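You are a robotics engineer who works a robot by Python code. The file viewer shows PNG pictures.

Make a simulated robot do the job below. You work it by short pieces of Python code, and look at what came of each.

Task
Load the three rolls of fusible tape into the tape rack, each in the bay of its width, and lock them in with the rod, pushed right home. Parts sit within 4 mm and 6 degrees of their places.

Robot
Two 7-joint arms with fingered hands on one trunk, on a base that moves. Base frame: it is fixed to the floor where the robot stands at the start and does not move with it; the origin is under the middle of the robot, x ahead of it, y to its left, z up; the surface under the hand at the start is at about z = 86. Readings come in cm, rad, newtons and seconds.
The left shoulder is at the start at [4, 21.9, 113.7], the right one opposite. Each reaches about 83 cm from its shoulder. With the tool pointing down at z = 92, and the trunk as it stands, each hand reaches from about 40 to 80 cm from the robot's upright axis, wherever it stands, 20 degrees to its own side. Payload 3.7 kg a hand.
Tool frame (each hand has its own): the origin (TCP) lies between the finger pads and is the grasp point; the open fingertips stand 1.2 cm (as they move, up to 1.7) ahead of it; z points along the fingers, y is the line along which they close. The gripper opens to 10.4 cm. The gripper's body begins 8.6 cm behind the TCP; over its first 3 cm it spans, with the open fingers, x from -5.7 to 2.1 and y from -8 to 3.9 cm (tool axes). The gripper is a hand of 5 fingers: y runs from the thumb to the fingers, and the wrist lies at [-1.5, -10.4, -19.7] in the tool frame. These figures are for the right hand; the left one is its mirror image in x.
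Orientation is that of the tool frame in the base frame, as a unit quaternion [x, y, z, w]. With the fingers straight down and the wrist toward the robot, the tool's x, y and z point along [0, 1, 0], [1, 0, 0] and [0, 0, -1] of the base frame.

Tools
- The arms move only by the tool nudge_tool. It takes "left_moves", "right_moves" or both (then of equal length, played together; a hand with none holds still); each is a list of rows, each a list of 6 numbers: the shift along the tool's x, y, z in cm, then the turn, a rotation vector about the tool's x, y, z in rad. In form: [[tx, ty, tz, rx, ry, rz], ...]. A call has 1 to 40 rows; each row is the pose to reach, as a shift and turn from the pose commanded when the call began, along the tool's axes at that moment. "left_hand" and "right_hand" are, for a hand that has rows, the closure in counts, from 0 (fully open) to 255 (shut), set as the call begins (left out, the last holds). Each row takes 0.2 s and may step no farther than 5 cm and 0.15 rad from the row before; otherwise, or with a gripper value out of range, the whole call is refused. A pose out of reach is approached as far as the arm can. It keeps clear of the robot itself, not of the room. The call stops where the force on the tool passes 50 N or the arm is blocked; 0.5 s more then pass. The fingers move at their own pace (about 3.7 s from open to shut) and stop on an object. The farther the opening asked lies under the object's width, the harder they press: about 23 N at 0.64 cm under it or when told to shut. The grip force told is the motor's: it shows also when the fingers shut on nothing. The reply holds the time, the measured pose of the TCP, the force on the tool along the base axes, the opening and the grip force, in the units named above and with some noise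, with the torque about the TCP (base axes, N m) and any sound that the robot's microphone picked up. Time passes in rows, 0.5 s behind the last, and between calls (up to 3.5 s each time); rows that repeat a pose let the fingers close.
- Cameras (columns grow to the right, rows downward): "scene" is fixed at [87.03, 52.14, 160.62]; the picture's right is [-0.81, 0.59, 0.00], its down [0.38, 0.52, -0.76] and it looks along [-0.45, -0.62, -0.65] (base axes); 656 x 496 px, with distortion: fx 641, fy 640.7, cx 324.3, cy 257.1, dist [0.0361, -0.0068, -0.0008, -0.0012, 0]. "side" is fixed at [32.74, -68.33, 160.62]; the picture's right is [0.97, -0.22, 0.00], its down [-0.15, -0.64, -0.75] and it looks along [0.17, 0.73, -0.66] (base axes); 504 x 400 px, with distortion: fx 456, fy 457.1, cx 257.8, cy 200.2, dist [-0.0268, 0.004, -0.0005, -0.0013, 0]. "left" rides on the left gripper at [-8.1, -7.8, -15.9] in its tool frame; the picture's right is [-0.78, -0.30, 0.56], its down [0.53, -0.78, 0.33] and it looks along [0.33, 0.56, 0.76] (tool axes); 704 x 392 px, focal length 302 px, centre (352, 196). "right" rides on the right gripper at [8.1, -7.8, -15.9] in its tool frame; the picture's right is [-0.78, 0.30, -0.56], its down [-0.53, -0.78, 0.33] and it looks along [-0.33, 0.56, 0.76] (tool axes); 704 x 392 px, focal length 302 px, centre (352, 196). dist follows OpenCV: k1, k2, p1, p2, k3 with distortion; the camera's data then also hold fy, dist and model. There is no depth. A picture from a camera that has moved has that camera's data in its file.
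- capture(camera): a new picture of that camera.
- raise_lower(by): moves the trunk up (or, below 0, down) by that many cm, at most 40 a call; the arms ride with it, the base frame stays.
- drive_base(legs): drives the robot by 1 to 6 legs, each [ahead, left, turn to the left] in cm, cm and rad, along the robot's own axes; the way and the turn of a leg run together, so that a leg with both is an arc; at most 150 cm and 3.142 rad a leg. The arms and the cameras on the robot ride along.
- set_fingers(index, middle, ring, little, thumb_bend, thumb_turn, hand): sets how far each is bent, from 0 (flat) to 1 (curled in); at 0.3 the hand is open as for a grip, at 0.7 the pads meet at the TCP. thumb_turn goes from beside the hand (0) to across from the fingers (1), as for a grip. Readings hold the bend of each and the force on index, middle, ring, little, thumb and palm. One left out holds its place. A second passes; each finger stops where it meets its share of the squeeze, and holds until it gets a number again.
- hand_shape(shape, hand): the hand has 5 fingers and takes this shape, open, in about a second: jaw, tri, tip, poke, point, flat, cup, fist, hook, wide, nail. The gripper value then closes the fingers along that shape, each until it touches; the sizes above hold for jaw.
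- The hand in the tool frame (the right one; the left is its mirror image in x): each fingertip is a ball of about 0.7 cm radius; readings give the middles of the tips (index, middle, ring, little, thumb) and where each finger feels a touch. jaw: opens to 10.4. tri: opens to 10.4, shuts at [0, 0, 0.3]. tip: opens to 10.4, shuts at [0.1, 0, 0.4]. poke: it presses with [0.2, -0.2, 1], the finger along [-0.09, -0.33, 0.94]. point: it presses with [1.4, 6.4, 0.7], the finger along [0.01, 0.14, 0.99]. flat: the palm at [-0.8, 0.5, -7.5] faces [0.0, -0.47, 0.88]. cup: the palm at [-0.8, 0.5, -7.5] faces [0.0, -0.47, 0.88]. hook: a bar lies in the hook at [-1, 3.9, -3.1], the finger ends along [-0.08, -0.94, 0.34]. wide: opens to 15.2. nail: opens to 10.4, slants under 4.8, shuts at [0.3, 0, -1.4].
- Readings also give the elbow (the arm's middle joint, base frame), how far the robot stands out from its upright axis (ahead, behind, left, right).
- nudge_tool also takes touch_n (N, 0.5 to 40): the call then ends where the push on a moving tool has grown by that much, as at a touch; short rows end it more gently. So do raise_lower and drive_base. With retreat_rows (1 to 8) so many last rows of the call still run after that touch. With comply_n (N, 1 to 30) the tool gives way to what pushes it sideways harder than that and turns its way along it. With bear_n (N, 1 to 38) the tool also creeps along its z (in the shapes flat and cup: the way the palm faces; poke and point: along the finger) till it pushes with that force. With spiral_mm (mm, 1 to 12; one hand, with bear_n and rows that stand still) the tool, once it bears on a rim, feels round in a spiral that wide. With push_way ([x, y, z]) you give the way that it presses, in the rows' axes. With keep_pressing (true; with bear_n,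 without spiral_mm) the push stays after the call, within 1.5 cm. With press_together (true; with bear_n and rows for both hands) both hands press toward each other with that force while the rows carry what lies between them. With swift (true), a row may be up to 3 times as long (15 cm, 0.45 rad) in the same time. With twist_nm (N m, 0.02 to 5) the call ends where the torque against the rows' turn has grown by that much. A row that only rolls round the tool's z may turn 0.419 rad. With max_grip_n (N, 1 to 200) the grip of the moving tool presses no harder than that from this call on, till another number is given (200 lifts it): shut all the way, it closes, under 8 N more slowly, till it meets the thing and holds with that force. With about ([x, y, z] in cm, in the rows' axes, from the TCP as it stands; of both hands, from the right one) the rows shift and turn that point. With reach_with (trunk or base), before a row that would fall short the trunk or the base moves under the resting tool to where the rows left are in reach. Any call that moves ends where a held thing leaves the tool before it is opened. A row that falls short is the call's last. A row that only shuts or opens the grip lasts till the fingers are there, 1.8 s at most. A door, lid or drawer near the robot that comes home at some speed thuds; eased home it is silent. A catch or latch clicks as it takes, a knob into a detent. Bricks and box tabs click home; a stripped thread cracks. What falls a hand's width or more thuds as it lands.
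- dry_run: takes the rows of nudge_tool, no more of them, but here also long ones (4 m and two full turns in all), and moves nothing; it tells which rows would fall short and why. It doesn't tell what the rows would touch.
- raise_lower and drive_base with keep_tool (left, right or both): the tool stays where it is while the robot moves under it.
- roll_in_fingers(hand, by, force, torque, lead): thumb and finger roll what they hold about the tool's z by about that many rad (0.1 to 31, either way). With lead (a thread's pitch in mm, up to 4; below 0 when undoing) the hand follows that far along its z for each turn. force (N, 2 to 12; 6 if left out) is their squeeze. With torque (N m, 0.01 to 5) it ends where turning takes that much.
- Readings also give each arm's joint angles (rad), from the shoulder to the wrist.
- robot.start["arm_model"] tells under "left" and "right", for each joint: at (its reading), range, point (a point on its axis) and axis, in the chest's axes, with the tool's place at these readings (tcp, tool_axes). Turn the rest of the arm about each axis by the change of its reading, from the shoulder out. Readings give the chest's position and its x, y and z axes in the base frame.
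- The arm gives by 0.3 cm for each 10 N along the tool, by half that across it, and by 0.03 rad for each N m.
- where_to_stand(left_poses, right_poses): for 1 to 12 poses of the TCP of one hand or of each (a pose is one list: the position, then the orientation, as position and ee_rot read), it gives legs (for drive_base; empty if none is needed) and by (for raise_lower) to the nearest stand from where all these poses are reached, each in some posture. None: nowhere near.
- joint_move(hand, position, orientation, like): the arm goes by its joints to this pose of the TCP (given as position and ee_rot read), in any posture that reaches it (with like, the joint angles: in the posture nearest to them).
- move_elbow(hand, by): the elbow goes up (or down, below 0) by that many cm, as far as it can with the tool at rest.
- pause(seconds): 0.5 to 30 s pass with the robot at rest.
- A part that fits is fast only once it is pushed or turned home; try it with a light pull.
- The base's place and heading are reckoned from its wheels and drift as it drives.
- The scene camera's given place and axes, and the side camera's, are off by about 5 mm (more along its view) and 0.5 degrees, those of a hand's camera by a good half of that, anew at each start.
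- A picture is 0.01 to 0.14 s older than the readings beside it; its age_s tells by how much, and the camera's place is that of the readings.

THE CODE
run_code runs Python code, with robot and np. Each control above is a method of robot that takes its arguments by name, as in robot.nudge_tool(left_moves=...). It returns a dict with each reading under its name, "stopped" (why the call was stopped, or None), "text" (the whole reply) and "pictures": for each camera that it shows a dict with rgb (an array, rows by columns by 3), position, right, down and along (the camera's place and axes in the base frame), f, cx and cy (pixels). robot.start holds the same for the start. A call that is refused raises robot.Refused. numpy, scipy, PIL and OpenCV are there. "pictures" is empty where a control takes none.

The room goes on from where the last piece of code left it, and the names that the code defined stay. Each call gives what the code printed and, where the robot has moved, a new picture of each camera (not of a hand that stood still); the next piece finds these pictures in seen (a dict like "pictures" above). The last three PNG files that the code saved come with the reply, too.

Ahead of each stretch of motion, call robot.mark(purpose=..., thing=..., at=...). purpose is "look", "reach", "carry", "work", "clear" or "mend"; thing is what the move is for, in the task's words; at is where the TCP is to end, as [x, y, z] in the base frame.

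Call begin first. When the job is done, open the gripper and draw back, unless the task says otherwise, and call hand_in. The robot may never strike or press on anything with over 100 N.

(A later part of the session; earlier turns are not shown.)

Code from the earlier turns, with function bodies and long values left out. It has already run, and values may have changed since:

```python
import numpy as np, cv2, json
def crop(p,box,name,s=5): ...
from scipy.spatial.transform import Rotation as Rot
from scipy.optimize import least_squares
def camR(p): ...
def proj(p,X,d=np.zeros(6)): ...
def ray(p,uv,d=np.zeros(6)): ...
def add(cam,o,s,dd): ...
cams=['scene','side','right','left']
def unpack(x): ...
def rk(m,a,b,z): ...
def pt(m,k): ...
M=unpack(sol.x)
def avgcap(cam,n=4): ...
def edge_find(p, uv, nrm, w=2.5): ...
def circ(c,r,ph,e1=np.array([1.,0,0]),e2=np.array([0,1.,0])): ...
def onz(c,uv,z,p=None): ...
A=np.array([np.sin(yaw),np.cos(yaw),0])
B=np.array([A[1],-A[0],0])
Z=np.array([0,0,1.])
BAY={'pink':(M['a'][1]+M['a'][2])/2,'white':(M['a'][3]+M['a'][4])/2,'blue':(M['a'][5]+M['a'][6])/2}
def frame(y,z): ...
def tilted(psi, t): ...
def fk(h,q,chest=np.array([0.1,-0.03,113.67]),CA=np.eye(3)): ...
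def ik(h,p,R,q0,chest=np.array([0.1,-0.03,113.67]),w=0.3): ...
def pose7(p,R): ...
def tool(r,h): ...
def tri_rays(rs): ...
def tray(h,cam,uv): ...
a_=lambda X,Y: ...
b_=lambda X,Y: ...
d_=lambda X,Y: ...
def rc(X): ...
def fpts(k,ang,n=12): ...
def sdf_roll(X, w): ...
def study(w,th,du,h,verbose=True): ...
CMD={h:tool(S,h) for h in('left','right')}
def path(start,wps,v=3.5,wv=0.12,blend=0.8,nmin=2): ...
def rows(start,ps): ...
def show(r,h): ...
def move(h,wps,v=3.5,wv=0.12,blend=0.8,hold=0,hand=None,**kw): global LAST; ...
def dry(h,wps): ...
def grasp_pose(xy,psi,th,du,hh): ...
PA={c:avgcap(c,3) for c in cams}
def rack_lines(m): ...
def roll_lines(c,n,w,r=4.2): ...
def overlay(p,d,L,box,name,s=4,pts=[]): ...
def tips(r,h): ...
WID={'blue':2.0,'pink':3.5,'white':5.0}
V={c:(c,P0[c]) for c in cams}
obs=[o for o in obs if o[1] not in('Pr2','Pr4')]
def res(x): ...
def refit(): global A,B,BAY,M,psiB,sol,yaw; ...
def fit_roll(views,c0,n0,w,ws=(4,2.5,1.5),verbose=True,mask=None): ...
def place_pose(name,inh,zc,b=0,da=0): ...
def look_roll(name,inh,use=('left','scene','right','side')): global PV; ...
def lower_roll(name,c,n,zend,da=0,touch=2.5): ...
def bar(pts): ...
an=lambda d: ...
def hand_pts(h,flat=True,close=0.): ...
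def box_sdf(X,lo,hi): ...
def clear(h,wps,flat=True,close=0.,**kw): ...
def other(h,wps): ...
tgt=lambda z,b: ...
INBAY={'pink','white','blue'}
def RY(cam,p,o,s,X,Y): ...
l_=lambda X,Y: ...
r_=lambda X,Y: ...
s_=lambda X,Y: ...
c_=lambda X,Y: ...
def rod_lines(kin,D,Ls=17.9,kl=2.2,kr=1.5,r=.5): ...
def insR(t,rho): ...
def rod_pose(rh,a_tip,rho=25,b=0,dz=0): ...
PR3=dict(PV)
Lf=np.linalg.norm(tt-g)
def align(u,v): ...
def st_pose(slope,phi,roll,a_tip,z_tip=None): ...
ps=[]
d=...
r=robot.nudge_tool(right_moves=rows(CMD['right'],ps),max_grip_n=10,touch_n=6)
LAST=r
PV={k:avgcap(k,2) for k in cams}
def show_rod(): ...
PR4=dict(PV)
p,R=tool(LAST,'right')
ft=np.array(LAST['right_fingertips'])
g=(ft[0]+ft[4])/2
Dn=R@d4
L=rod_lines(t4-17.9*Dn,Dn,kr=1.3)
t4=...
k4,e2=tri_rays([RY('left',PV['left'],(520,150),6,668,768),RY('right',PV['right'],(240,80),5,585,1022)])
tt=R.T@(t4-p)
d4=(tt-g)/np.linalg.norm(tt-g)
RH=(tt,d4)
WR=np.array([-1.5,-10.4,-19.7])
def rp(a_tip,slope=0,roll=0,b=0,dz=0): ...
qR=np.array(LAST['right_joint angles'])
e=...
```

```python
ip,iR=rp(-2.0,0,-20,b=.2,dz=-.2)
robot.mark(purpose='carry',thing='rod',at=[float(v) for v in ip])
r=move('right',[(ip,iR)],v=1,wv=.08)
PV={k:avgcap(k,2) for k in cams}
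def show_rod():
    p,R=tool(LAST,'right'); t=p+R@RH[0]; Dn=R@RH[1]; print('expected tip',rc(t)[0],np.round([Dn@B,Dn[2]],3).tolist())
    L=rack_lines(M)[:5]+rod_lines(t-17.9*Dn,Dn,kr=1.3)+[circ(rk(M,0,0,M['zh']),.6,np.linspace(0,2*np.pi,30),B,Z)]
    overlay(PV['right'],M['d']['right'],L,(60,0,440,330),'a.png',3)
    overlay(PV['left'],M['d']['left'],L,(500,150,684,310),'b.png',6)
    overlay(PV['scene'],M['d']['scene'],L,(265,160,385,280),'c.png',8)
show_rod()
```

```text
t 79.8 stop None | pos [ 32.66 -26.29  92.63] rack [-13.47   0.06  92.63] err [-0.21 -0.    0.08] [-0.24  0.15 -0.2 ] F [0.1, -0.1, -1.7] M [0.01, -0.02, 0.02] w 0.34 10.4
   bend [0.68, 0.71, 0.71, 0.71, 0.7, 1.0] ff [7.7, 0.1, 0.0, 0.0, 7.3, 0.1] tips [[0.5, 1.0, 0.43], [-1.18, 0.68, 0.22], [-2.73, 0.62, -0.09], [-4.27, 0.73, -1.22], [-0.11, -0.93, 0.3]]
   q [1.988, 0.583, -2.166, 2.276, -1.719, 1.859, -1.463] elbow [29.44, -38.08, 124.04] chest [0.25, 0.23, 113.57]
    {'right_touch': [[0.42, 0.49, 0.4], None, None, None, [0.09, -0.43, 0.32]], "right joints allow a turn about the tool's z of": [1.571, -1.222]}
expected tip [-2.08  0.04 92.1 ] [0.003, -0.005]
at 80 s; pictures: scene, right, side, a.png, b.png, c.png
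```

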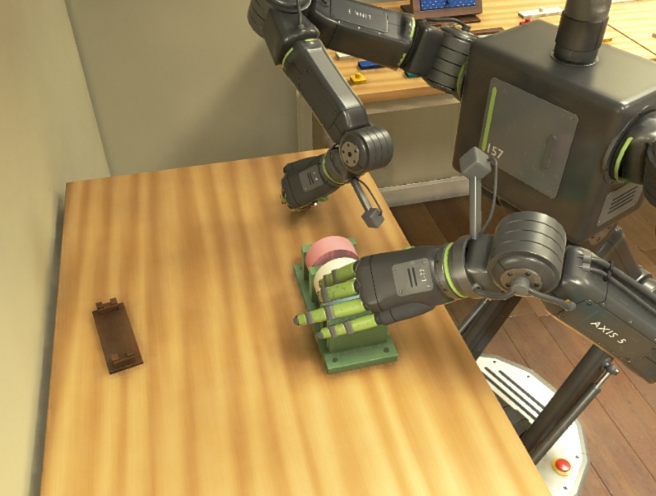

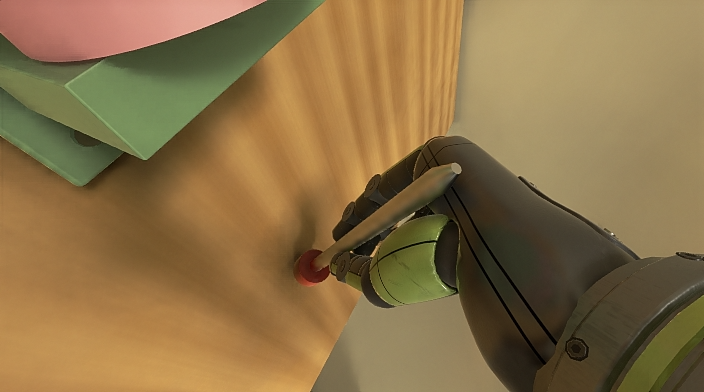

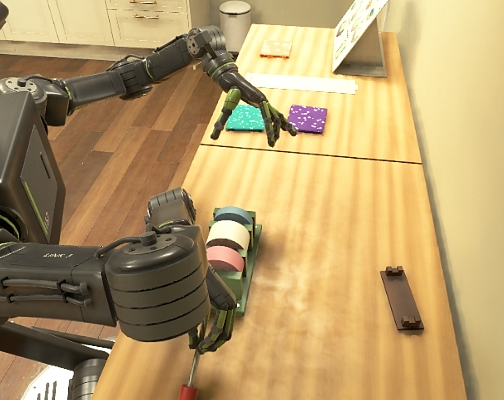

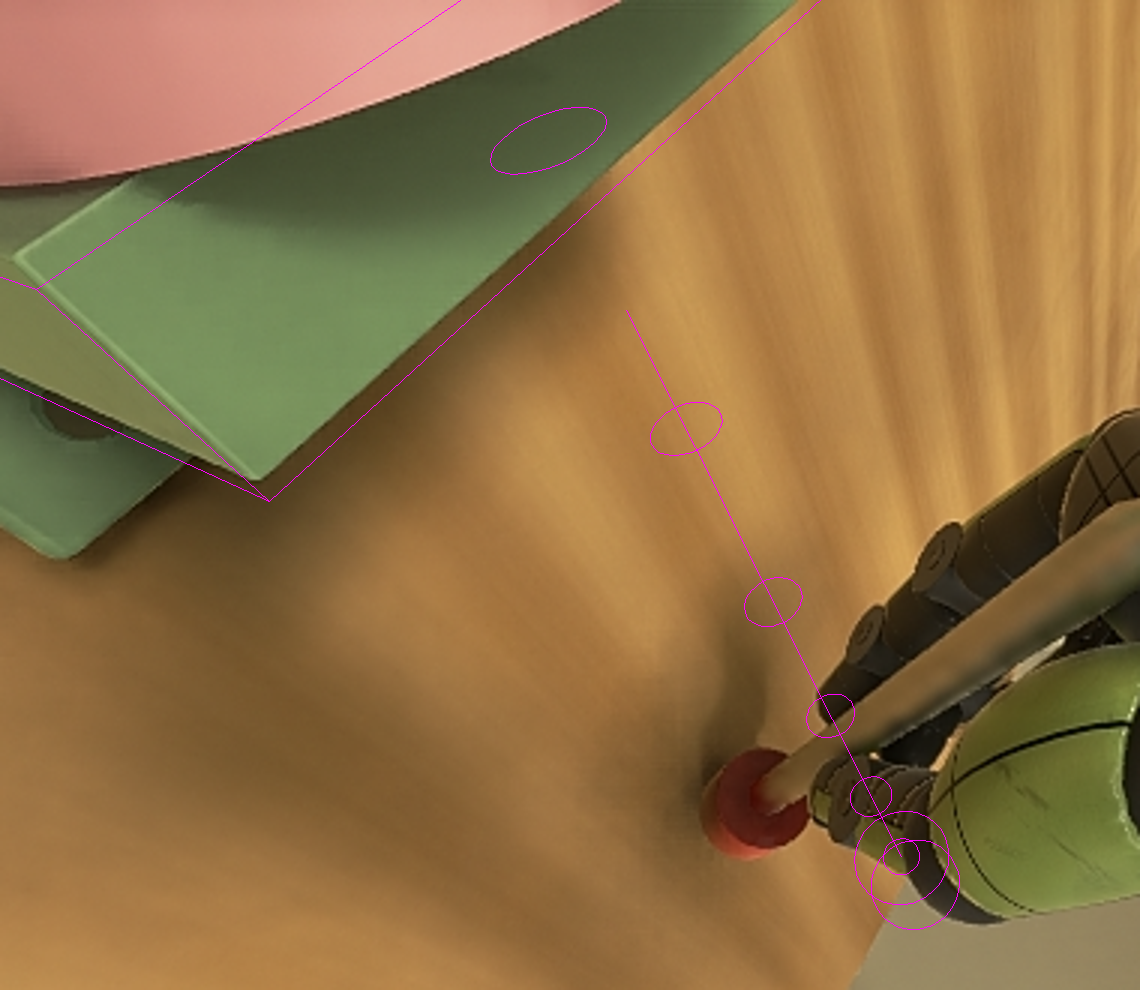

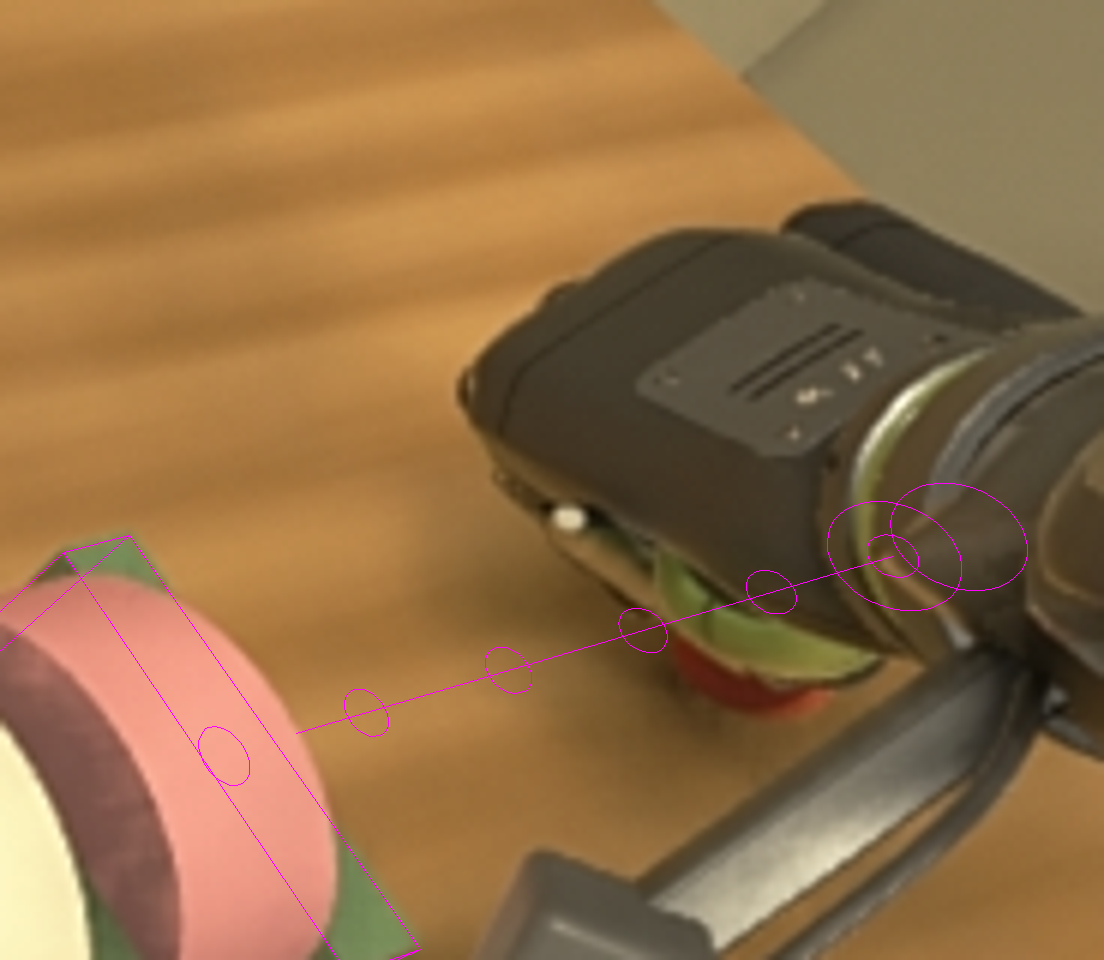

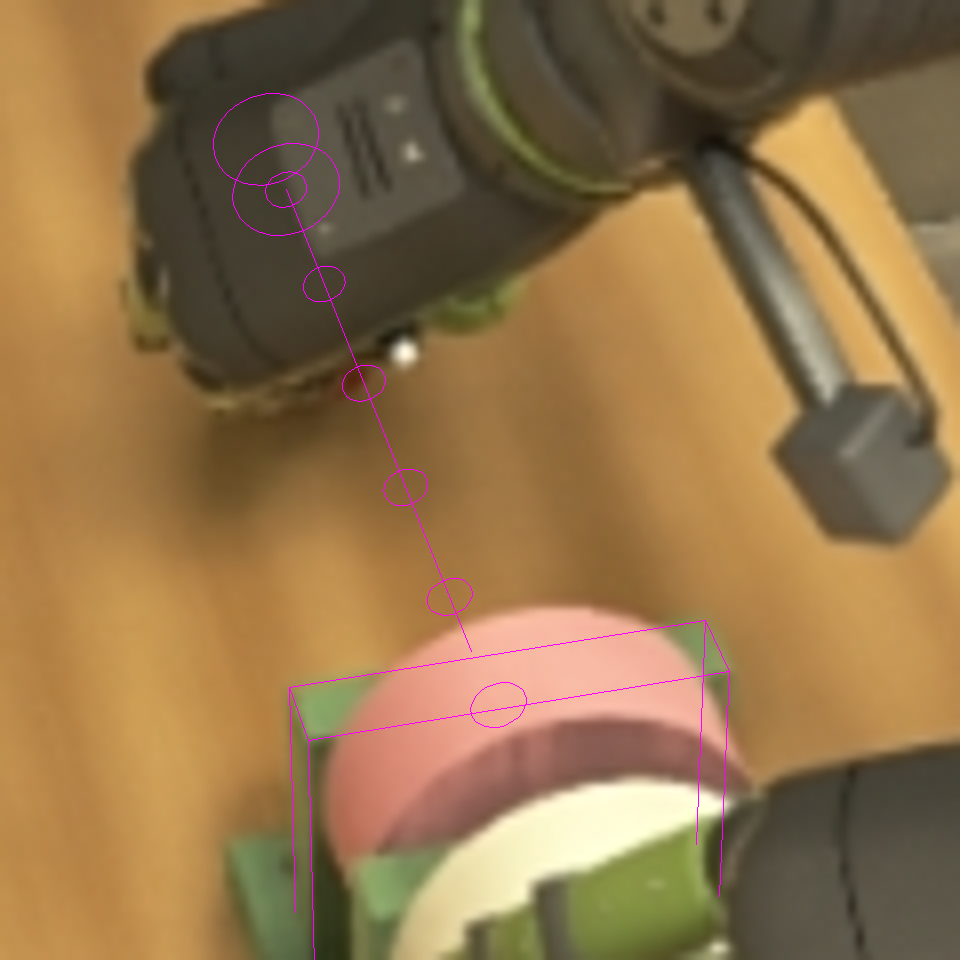

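```python
PR5=dict(PV); R5=LAST
V['R3']=('right',PR3['right']); V['R4']=('right',PR4['right']); V['R5']=('right',PR5['right'])
add('R3',(70,0),3,{'t0+':(510,24),'b0+':(550,205),'b0-':(150,620),'s0+':(457,200),'s0-':(141,516)}); add('R3',(0,0),1,{'t0-':(57,181.5)})
add('R4',(40,20),3,{'t0+':(466,109),'b0+':(568,172),'b0-':(270,780),'s0+':(454,208),'s0-':(214,692)}); add('R4',(0,0),1,{'t0-':(50,356)})
add('R5',(60,0),3,{'t0-':(257,483),'t1-':(14,256),'b0-':(65,562)})
refit()
p,R=tool(LAST,'right')
rs=[RY('right',PV['right'],(0,0),1,455.5,168.5),RY('scene',PV['scene'],(265,160),8,404,352),RY('left',PV['left'],(500,150),6,569,517)]
t5,e=tri_rays(rs); ft=np.array(LAST['right_fingertips']); g=(ft[0]+ft[4])/2; gw=p+R@g
dw=(t5-gw)/np.linalg.norm(t5-gw); nw=R@(ft[0]-ft[4]); nw/=np.linalg.norm(nw)
ab=lambda v:np.round([v@A,v@B,v[2]],3).tolist()
print('tip',rc(t5)[0],e,'pinch',rc(gw)[0],np.linalg.norm(t5-gw),'d',ab(dw),'n',ab(nw),'knob end',rc(t5-20.1*dw)[0],'low',(t5-20.1*dw)[2]-1.3*np.sqrt(1-dw[2]**2))
```

```text
{'o': array([ 37.63, -13.89]), 'yaw': np.float64(0.37948681725082245), 'a': array([ 0.  ,  1.81,  5.61,  7.38, 12.69, 14.46, 16.8 , 18.54]), 'hw': np.float64(4.482389043207015), 'zt': np.float64(93.46895659272336), 'ba': array([-2.67, 21.19]), 'bw': np.float64(5.432059420918634), 'zb': np.float64(87.23105370351324), 'z0': np.float64(85.87876342527177), 'zh': np.float64(92.0856480373961), 'sa': array([-1.45, 20.  ]), 'sw': np.float64(4.039318025822705), 'P': {'Pblue': array([ 58.82, -11.09,  87.8 ]), 'Ppink': array([44.61, 15.57, 89.28]), 'Pr1': array([ 70.83, -15.36,  86.16]), 'Pr2': array([76.11, -9.44, 90.6 ]), 'Pr3': array([ 68.59, -29.08,  86.28]), 'Pr4': array([ 76.79,  -2.01, 107.37]), 'Ptip': array([ 73.98, -12.44,  88.09]), 'Pwhite': array([66.29,  6.23, 90.77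])}}
{'scene': [0.2309, 0.0973, -0.5094, -0.0035, 0.0013, -0.0009], 'side': [0.2096, 0.0772, 0.4119, -0.0082, 0.0009, 0.0035], 'right': [-0.0674, 0.1252, 0.0848, 0.0014, 0.0016, -0.0015], 'left': [-0.0697, -0.3473, -0.0852, 0.001, 0.0009, -0.0028]}
rms 1.0392124959602715 tips [-0.75 -2.18 -0.08 -1.95 -0.28 -2.27 -2.2   0.89 -0.84  0.71 -3.66  0.97  0.82 -0.64  1.31 -0.22  0.55 -0.93  0.37 -1.65  0.08 -0.58 -0.18 -1.11]
scene b0+ [-1.53 -2.05]
side t0+ [-2.42  0.56]
side s1+ [-2.53  0.3 ]
left b1+ [ 0.52 -2.03]
L1 s1- [ 3.52 -0.01]
R3 t0+ [-0.29 -3.24]
R3 b0+ [-0.1 -2.4]
R3 b0- [-0.86 -3.03]
R3 s0+ [-0.23 -2.26]
R3 s0- [-1.09 -2.68]
R3 t0- [ 0.45 -5.56]
R4 t0+ [-1.53  6.37]
R4 b0+ [-1.26  2.71]
R4 s0+ [-1.75  2.64]
R5 b0- [2.28 0.14]
tip [-4.28  0.98 98.43] 0.09770776720184159 pinch [-13.46  -0.08  92.23] 11.133346505261212 d [0.825, 0.095, 0.557] n [0.134, 0.879, -0.457] knob end [-20.86  -0.93  87.24] low 86.16052855468631
at 80 s; pictures: none, as the robot has not moved
```

```python
extra=[o for o in obs if o[0] in('R3','R4','R5')]
obs=[o for o in obs if o[0] not in('R3','R4','R5')]
refit()
def register(cam,pic,pts,st=.2,sr=.004):
    d0=M['d'][cam]
    f=lambda x:np.r_[np.concatenate([(proj(pic,pt(M,k),d0+x)[0]-uv)/.7 for k,uv in pts]),x[:3]/st,x[3:]/sr]
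    s=least_squares(f,np.zeros(6),loss='soft_l1'); print(cam,'shift',ab(camR(pic)@s.x[:3]),'rot',np.degrees(s.x[3:]),'res',s.fun[:-6]*.7); return d0+s.x
DV={v:register('right',V[v][1],[(k,uv) for vv,k,uv in extra if vv==v]) for v in('R3','R4','R5')}
rs=[ray(PV['right'],(455.5,168.5),DV['R5']),RY('scene',PV['scene'],(265,160),8,404,352),RY('left',PV['left'],(500,150),6,569,517)]
t5,e=tri_rays(rs); gw=p+R@g
dw=(t5-gw)/np.linalg.norm(t5-gw)
print('tip',rc(t5)[0],e,'pinch',rc(gw)[0],np.linalg.norm(t5-gw),'d',ab(dw),'n',ab(nw),'knob end',rc(t5-20.1*dw)[0],'low',(t5-20.1*dw)[2]-1.3*np.sqrt(1-dw[2]**2),'in hand',R.T@dw)
print('y tool',ab(R[:,1]),'x',ab(R[:,0]))
```

```text
{'o': array([ 37.61, -13.76]), 'yaw': np.float64(0.3803002269447054), 'a': array([ 0.  ,  1.75,  5.6 ,  7.36, 12.68, 14.44, 16.78, 18.51]), 'hw': np.float64(4.468067404997892), 'zt': np.float64(93.65484060553574), 'ba': array([-2.62, 21.13]), 'bw': np.float64(5.4058408559678535), 'zb': np.float64(87.42903984051871), 'z0': np.float64(86.07023000555742), 'zh': np.float64(92.27221319330721), 'sa': array([-1.37, 19.94]), 'sw': np.float64(4.0153891603758005), 'P': {'Pblue': array([ 58.76, -10.99,  88.02]), 'Ppink': array([44.6 , 15.61, 89.46]), 'Pr1': array([ 70.73, -15.24,  86.39]), 'Pr2': array([  155.08,  -281.6 , -1953.15]), 'Pr3': array([ 68.47, -28.93,  86.51]), 'Pr4': array([-2197.01,   -43.89, -2984.37]), 'Ptip': array([ 73.87, -12.34,  88.31]), 'Pwhite': array([66.23,  6.3 , 90.98])}}
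{'scene': [0.2015, 0.1555, -0.4046, -0.0021, 0.0024, -0.0003], 'side': [0.0956, 0.1021, 0.6648, -0.0061, 0.0016, 0.004], 'right': [-0.0494, 0.0183, -0.0807, 0.0006, 0.0013, -0.0003], 'left': [-0.2693, -0.2582, -0.0267, 0.0019, 0.0039, -0.0041]}
rms 0.6794920591544976 tips [-1.11 -1.39 -0.68 -1.14 -0.81 -1.43 -0.46 -0.07  0.76 -0.2  -0.92  0.23 -0.05 -0.17  0.5   0.26  0.89  0.08  0.02 -0.5  -0.4   0.46 -0.45  0.19]
side t0+ [-2.53  0.48]
side s1+ [-2.73  0.62]
L1 s1- [3.47 0.15]
right shift [-0.033, 0.026, -0.055] rot [ 0.1  -0.38  0.05] res [ 0.13  0.2   0.35 -0.11 -0.11  0.04 -0.39 -0.28 -1.   -0.13  0.41  0.1 ]
right shift [-0.117, -0.289, -0.084] rot [ 0.13 -0.31  0.08] res [ 0.38  0.57  0.03 -0.09  0.06  0.35 -1.5  -0.48  0.03 -0.91 -0.06  0.06]
right shift [-0.198, -0.038, -0.045] rot [ 0.11 -0.05  0.04] res [ 0.35 -0.22 -0.18  0.34 -0.18 -0.29]
tip [-4.34  0.99 98.47] 0.07828534938672746 pinch [-13.58  -0.    92.23] 11.193395620401722 d [0.826, 0.089, 0.557] n [0.135, 0.879, -0.457] knob end [-20.94  -0.79  87.27] low 86.19242554264788 in hand [ 0.22 -0.07 -0.97]
y tool [-0.043, 0.975, -0.22] x [0.73, -0.12, -0.673]
at 80 s; pictures: none, as the robot has not moved
```

```python
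p0,R0=CMD['right']
sh=lambda a,b,z:a*A+b*B+z*Z
robot.mark(purpose='mend',thing='rod',at=[float(v) for v in p0+sh(1.6,-.2,-2.7)])
r=move('right',[(p0+sh(.95,-.1,-1.3),R0),(p0+sh(1.6,-.2,-2.7),R0)],v=.6,touch_n=6)
def look_tip():
    global PV
    PV={k:avgcap(k,3) for k in cams}
    p,R=tool(LAST,'right'); ft=np.array(LAST['right_fingertips']); print('pinch',rc(p+R@(ft[0]+ft[4])/2)[0])
    L=rack_lines(M)[:5]+[circ(rk(M,0,0,M['zh']),.6,np.linspace(0,2*np.pi,30),B,Z),np.array([rk(M,a,0,M['zh']) for a in(0,-1,-2,-3)])]
    overlay(PV['right'],M['d']['right'],L,(60,0,440,330),'a.png',3)
    overlay(PV['left'],M['d']['left'],L,(520,190,660,310),'b.png',7)
    overlay(PV['scene'],M['d']['scene'],L,(285,190,365,270),'c.png',10)
look_tip()
```

```text
t 81.8 stop None | pos [ 33.04 -24.69  89.98] rack [-11.85  -0.19  89.98] err [-0.24  0.04  0.13] [-0.21  0.3  -0.25] F [-0.2, -0.5, 0.1] M [0.0, 0.05, -0.01] w 0.34 10.2
   bend [0.68, 0.71, 0.71, 0.71, 0.7, 1.0] ff [7.9, 0.0, 0.0, 0.1, 7.9, 0.0] tips [[0.5, 1.0, 0.43], [-1.18, 0.68, 0.22], [-2.73, 0.62, -0.09], [-4.27, 0.73, -1.22], [-0.11, -0.93, 0.3]]
   q [1.906, 0.511, -2.176, 2.222, -1.751, 1.836, -1.408] elbow [31.29, -36.01, 121.91] chest [0.25, 0.23, 113.57]
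    {'right_touch': [[0.36, 0.39, 0.41], None, None, None, [0.14, -0.39, 0.46]], "right joints allow a turn about the tool's z of": [1.571, -1.222]}
pinch [-11.96  -0.25  89.58]
at 82 s; pictures: scene, right, side, a.png, b.png, c.png
```

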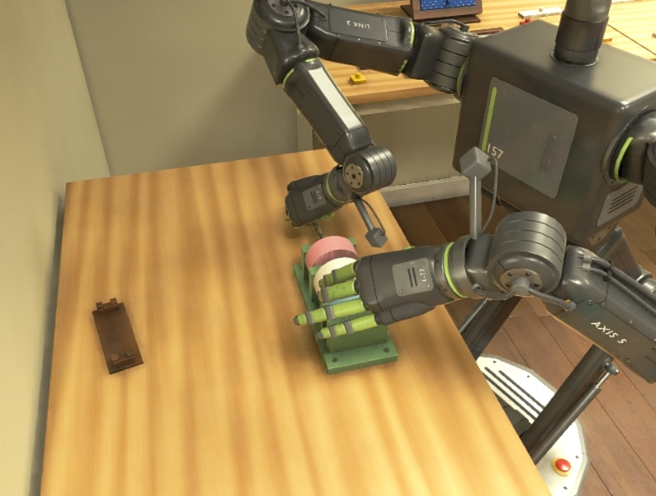

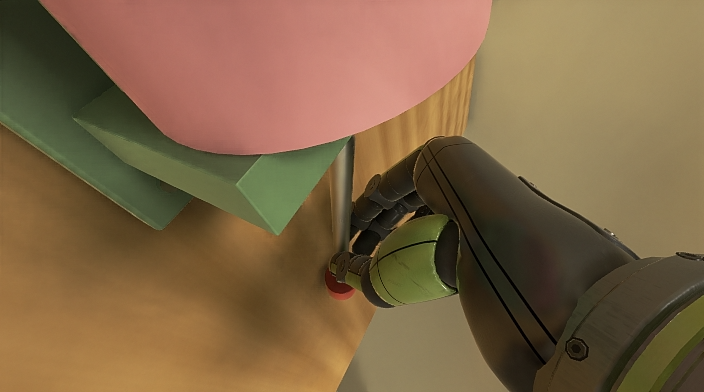

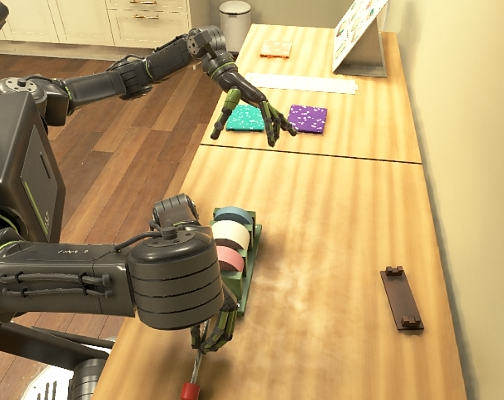

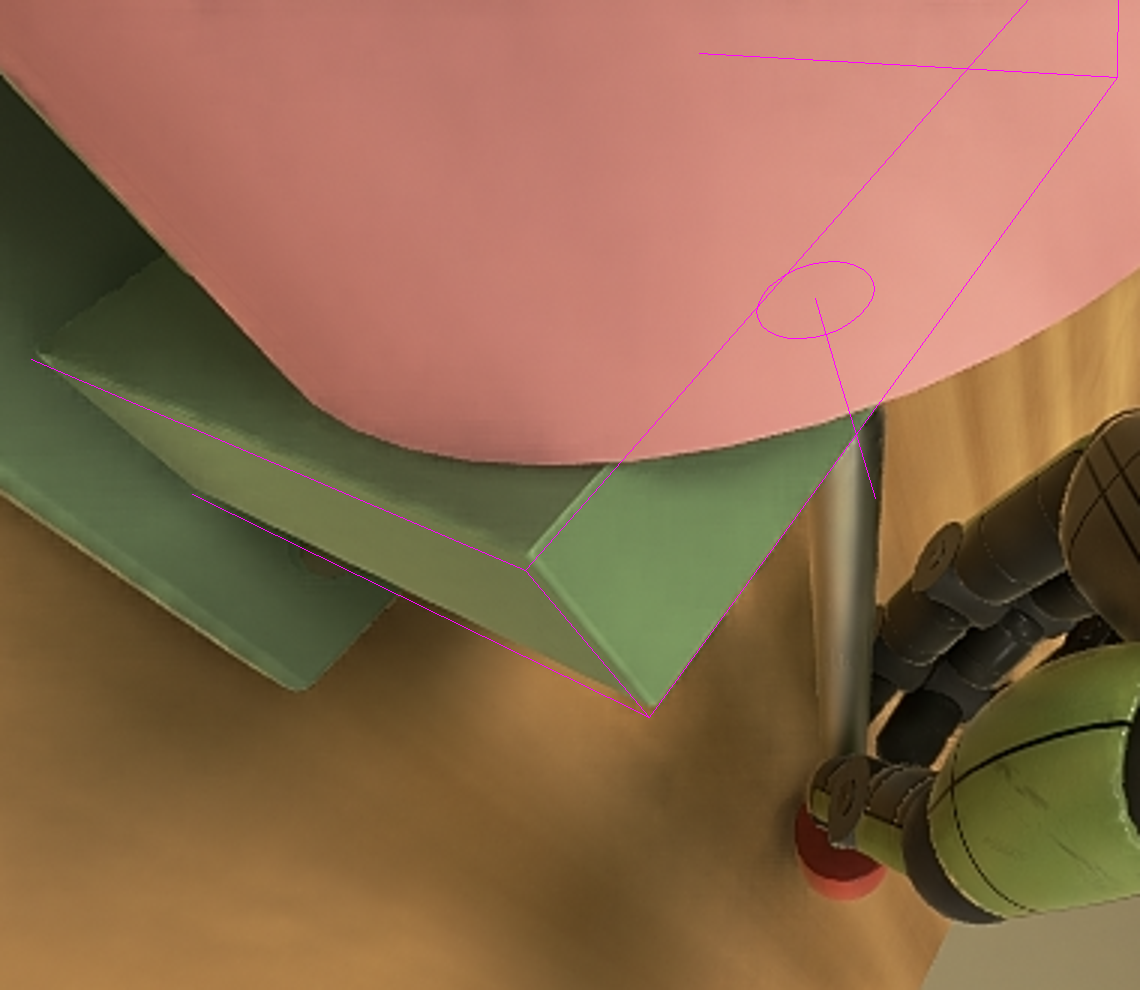

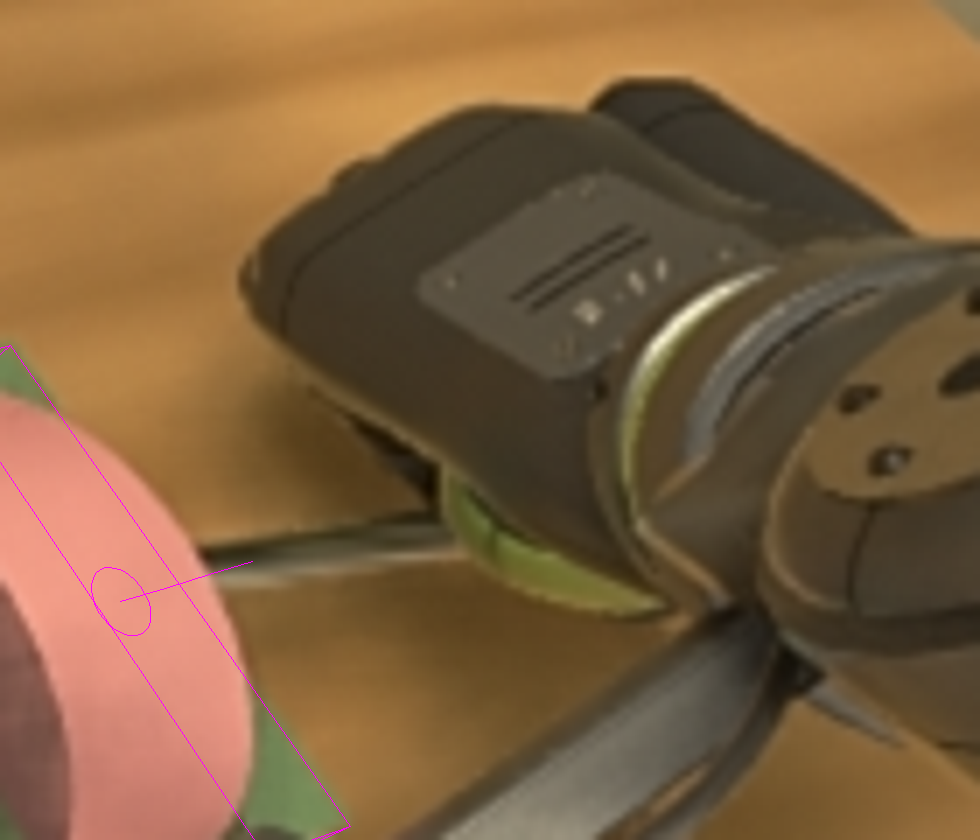

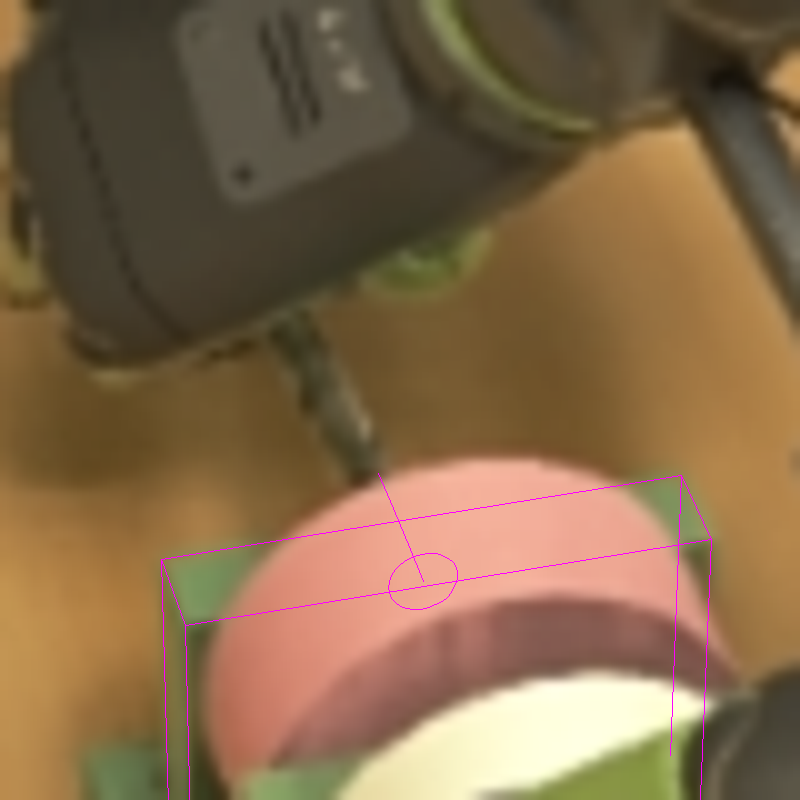

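```python
_pt=pt
def pt(m,k):
    if k[0]=='w': return rk(m,m['a'][int(k[1])],m['hw']*(1 if k[2]=='+' else -1),m['zb'])
    return _pt(m,k)
U=lambda o,s,X,Y:np.array([o[0]+X/s,o[1]+Y/s])
dR_=register('right',PV['right'],[(k,U((60,0),3,*v)) for k,v in {'t0-':(654,710),'t1-':(526,555),'b0-':(300,694),'w1-':(36,354),'w0-':(198,490)}.items()])
def fit_line(rays,a_tip,a_ref=-12):
    def f(x):
        P=rk(M,a_tip,x[0],x[1]); Q=rk(M,a_ref,x[2],x[3]); d=(P-Q)/np.linalg.norm(P-Q)
        return np.array([((P-o)@np.cross(v,d))/np.linalg.norm(np.cross(v,d))/s for (o,v),s in rays])
    s=least_squares(f,[0,92.3,0,89.6]); print('tip b,z',s.x[:2],'ref b,z',s.x[2:],'res',s.fun,'sd',np.sqrt(np.diag(np.linalg.inv(s.jac.T@s.jac)))); return s.x
rays=[(ray(PV['right'],U((60,0),3,844.5,520),dR_),.04),(ray(PV['right'],U((60,0),3,844,745),dR_),.06),
(RY('left',PV['left'],(520,190),7,225,567),.1),(RY('left',PV['left'],(520,190),7,430,535),.1),
(RY('scene',PV['scene'],(285,190),10,363,465),.06),(RY('scene',PV['scene'],(285,190),10,293,330),.06)]
x=fit_line(rays,-1.15,-11.96)
overlay(PV['left'],M['d']['left'],rack_lines(M),(440,220,600,360),'a.png',7)
crop(PV['scene'],(300,215,340,250),'b.png',22)
crop(PA['side'],(200,265,240,300),'c.png',20)
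```

```text
right shift [-0.074, -0.072, 0.017] rot [ 0.33 -0.15  0.01] res [-0.72 -0.51  0.73  0.71  1.62 -0.23 -0.23 -0.15 -0.68  0.08]
tip b,z [ 0.1  92.23] ref b,z [-0.3  89.51] res [ 0.38  0.27 -0.99 -1.23  0.59  0.3 ] sd [0.08 0.07 0.07 0.07]
at 82 s; pictures: a.png, b.png, c.png
```

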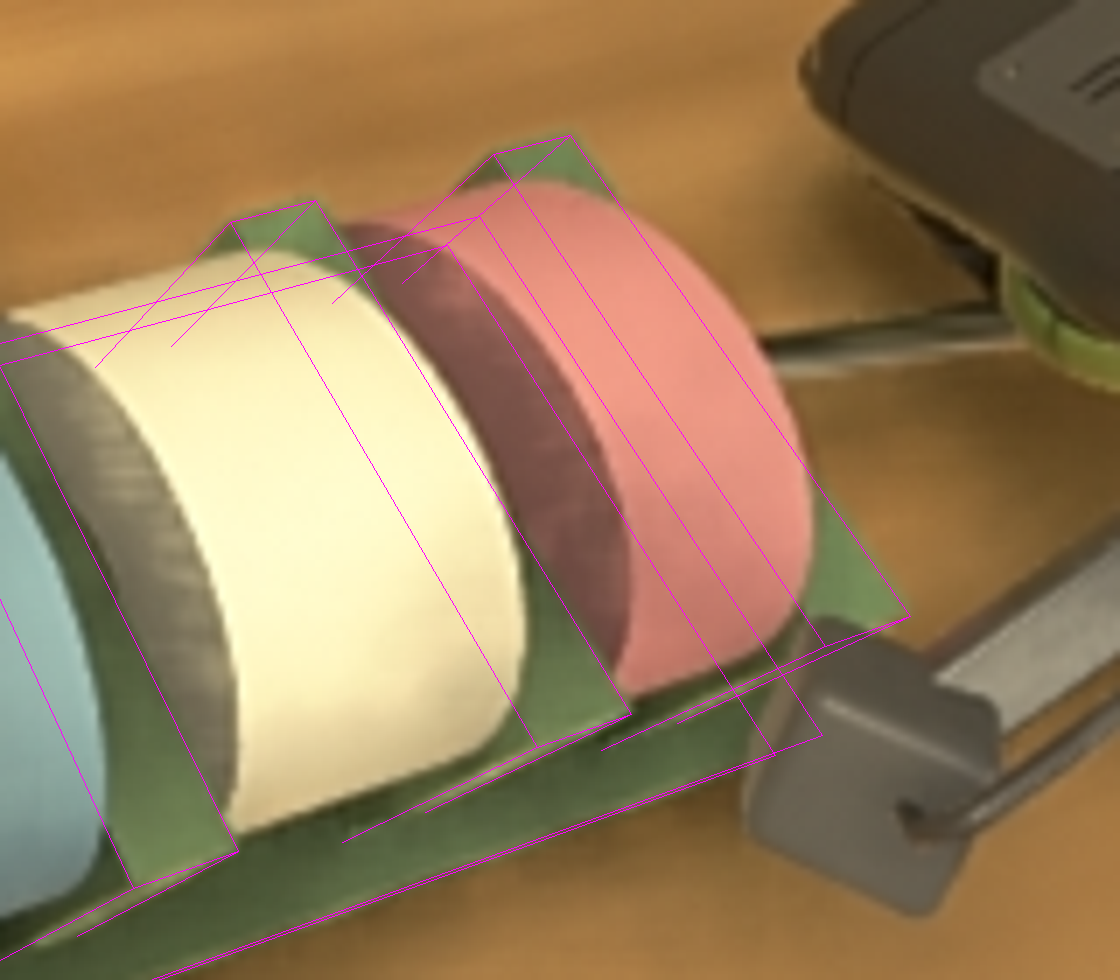

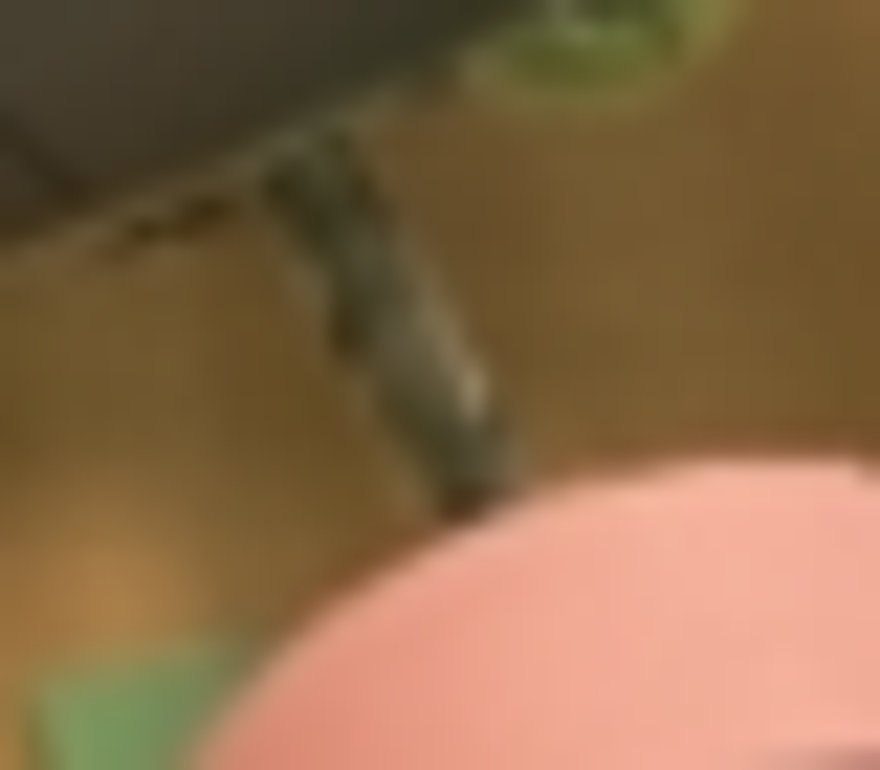

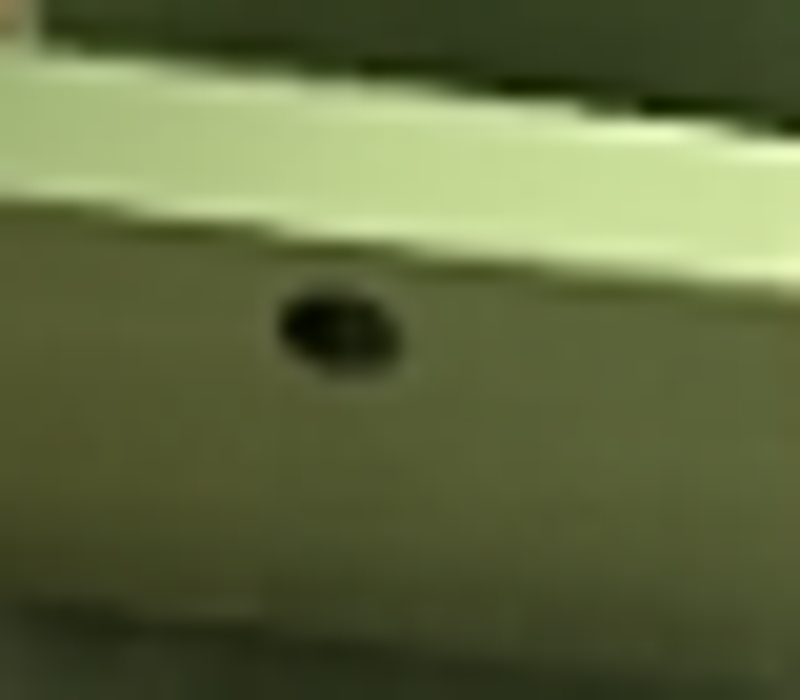

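```python
p0,R0=CMD['right']
robot.mark(purpose='work',thing='rod',at=[float(v) for v in p0+sh(2.15,0,.05)])
r=move('right',[(p0+sh(2.15,-.03,.06),R0)],v=.35,touch_n=3)
look_tip()
```

```text
t 84.5 stop None | pos [ 33.91 -22.78  90.01] rack [-9.75 -0.09 90.01] err [-0.14 -0.06  0.1 ] [-0.2   0.16 -0.11] F [-0.2, -0.3, 1.9] M [0.0, 0.08, 0.05] w 0.34 10.1
   bend [0.68, 0.71, 0.71, 0.71, 0.7, 1.0] ff [7.2, 0.1, 0.0, 0.1, 8.7, 0.0] tips [[0.5, 1.0, 0.43], [-1.18, 0.68, 0.22], [-2.73, 0.62, -0.09], [-4.27, 0.73, -1.22], [-0.11, -0.93, 0.3]]
   q [1.888, 0.449, -2.145, 2.166, -1.717, 1.843, -1.405] elbow [32.35, -34.11, 121.98] chest [0.24, 0.24, 113.57]
    {'right_touch': [[0.41, 0.53, 0.44], None, None, None, [0.15, -0.39, 0.44]], "right joints allow a turn about the tool's z of": [1.396, -1.222]}
pinch [-9.86 -0.15 89.61]
at 84 s; pictures: scene, right, side, a.png, b.png, c.png
```

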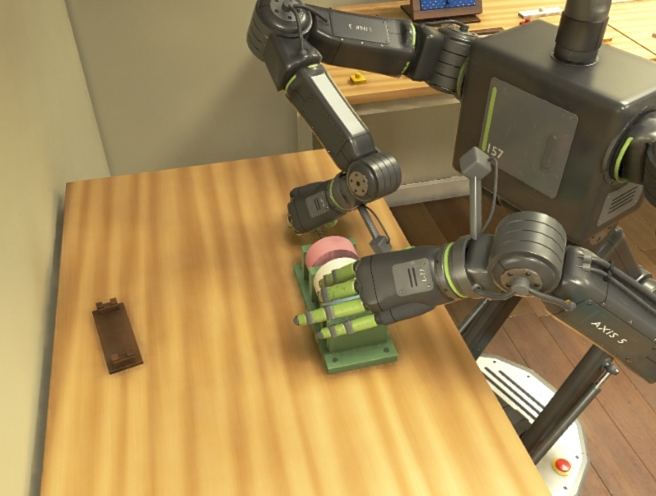

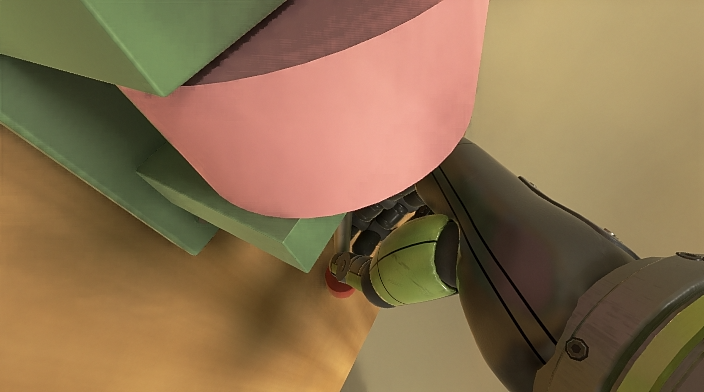

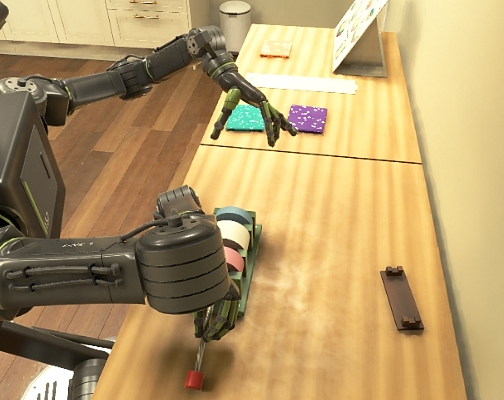

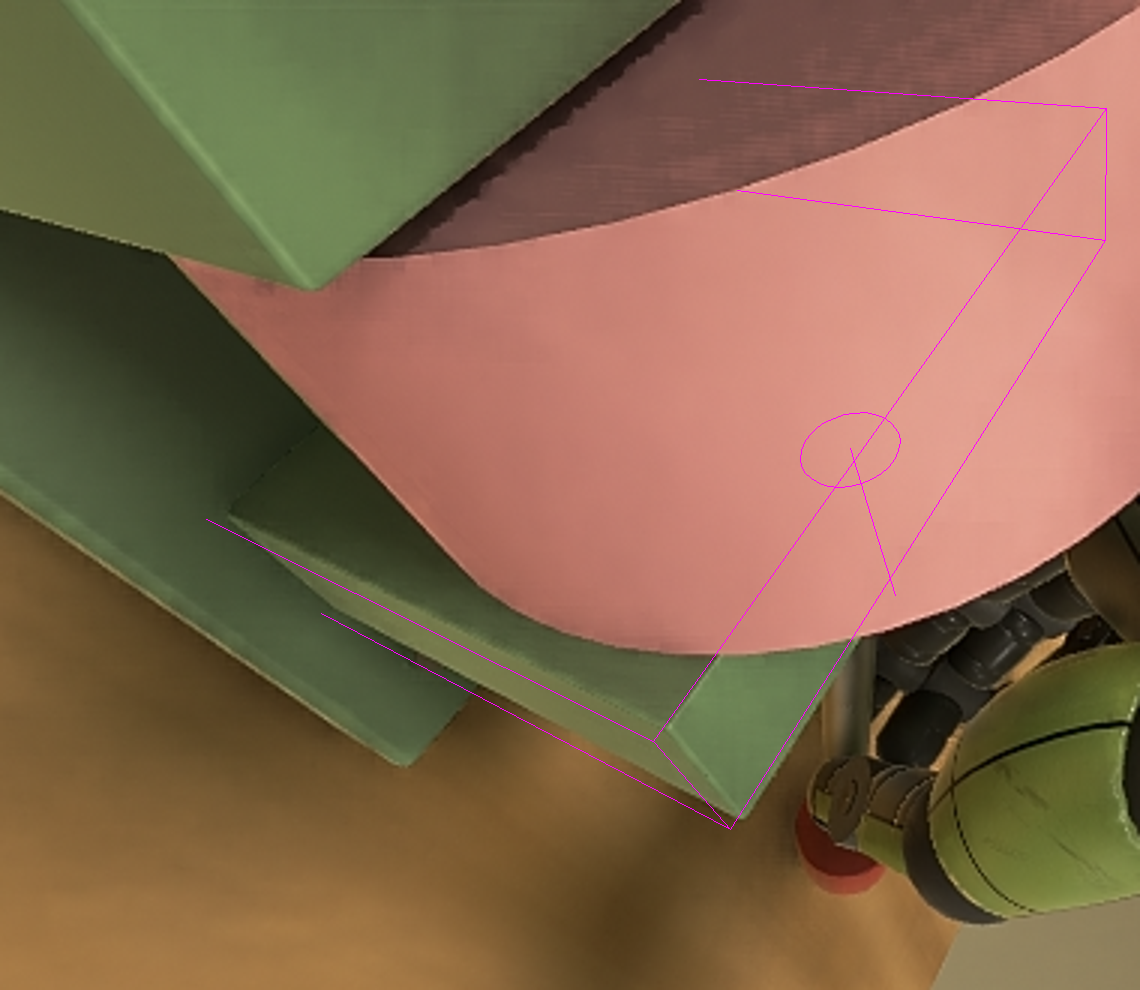

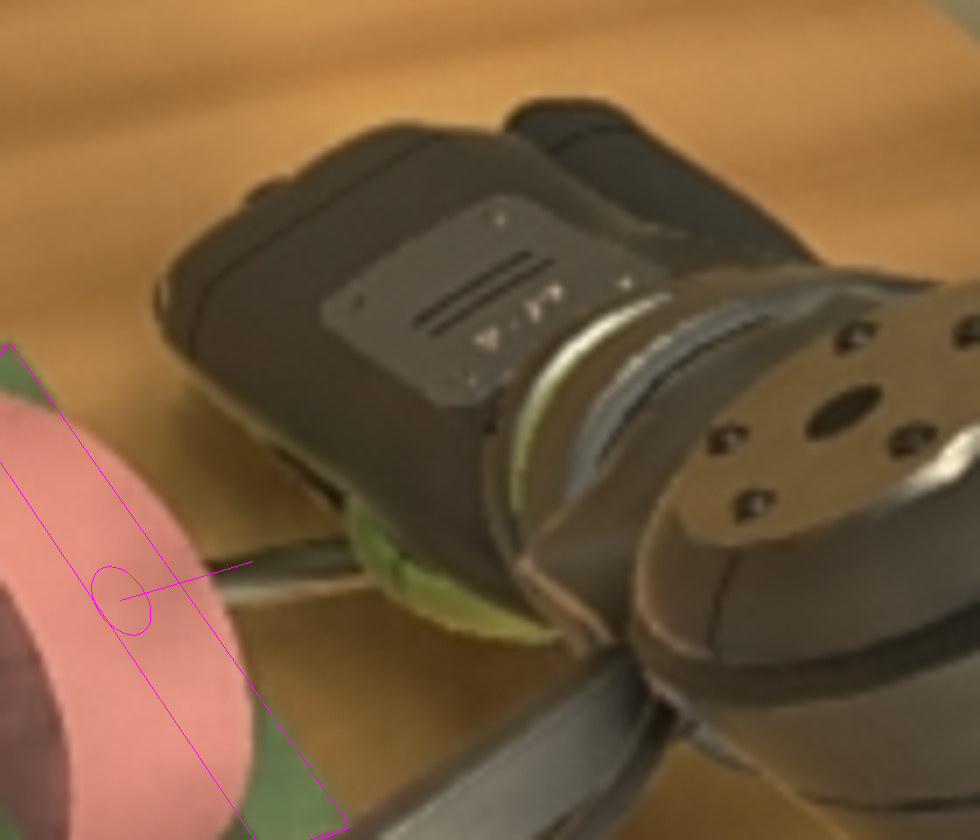

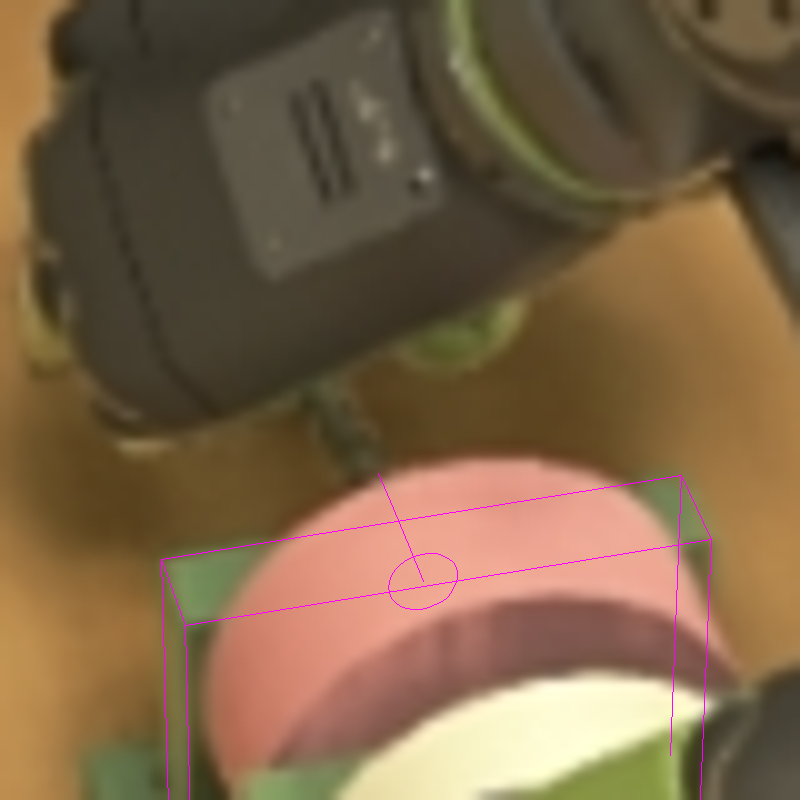

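```python
p0,R0=CMD['right']; g=np.array([.2,.035,.365]); G0=p0+R0@g
def pin(a,b,z,lean): 
    R1=Rot.from_rotvec(-B*np.radians(lean)).as_matrix()@R0; return G0+sh(a,b,z)-R1@g,R1
W=[pin(.15,.03,1.1,1),pin(.45,.08,2.1,2),pin(1.1,.12,2.66,2.5),pin(5.3,.12,2.66,2.5)]
robot.mark(purpose='work',thing='rod',at=[float(v) for v in W[-1][0]])
r=move('right',W,v=.45,blend=.6,touch_n=5)
look_tip()
```

```text
t 88.5 stop None | pos [ 36.09 -17.84  92.64] rack [-4.35  0.1  92.64] err [-0.04 -0.01  0.08] [ 0.01  0.17 -0.24] F [-0.3, -1.1, 0.0] M [0.0, 0.01, -0.01] w 0.51 10.6
   bend [0.68, 0.71, 0.71, 0.71, 0.69, 1.0] ff [7.7, 0.0, 0.0, 0.0, 6.7, 0.1] tips [[0.5, 1.0, 0.43], [-1.18, 0.68, 0.22], [-2.73, 0.62, -0.09], [-4.27, 0.73, -1.22], [0.0, -0.86, 0.32]]
   q [1.993, 0.236, -2.162, 1.997, -1.534, 1.792, -1.464] elbow [32.78, -27.58, 125.51] chest [0.27, 0.26, 113.53]
    {'right_touch': [[0.52, 0.52, 0.4], None, None, None, [0.21, -0.43, 0.42]], "right joints allow a turn about the tool's z of": [1.222, -1.396]}
pinch [-4.45  0.07 92.2 ]
at 89 s; pictures: scene, right, side, a.png, b.png, c.png
```

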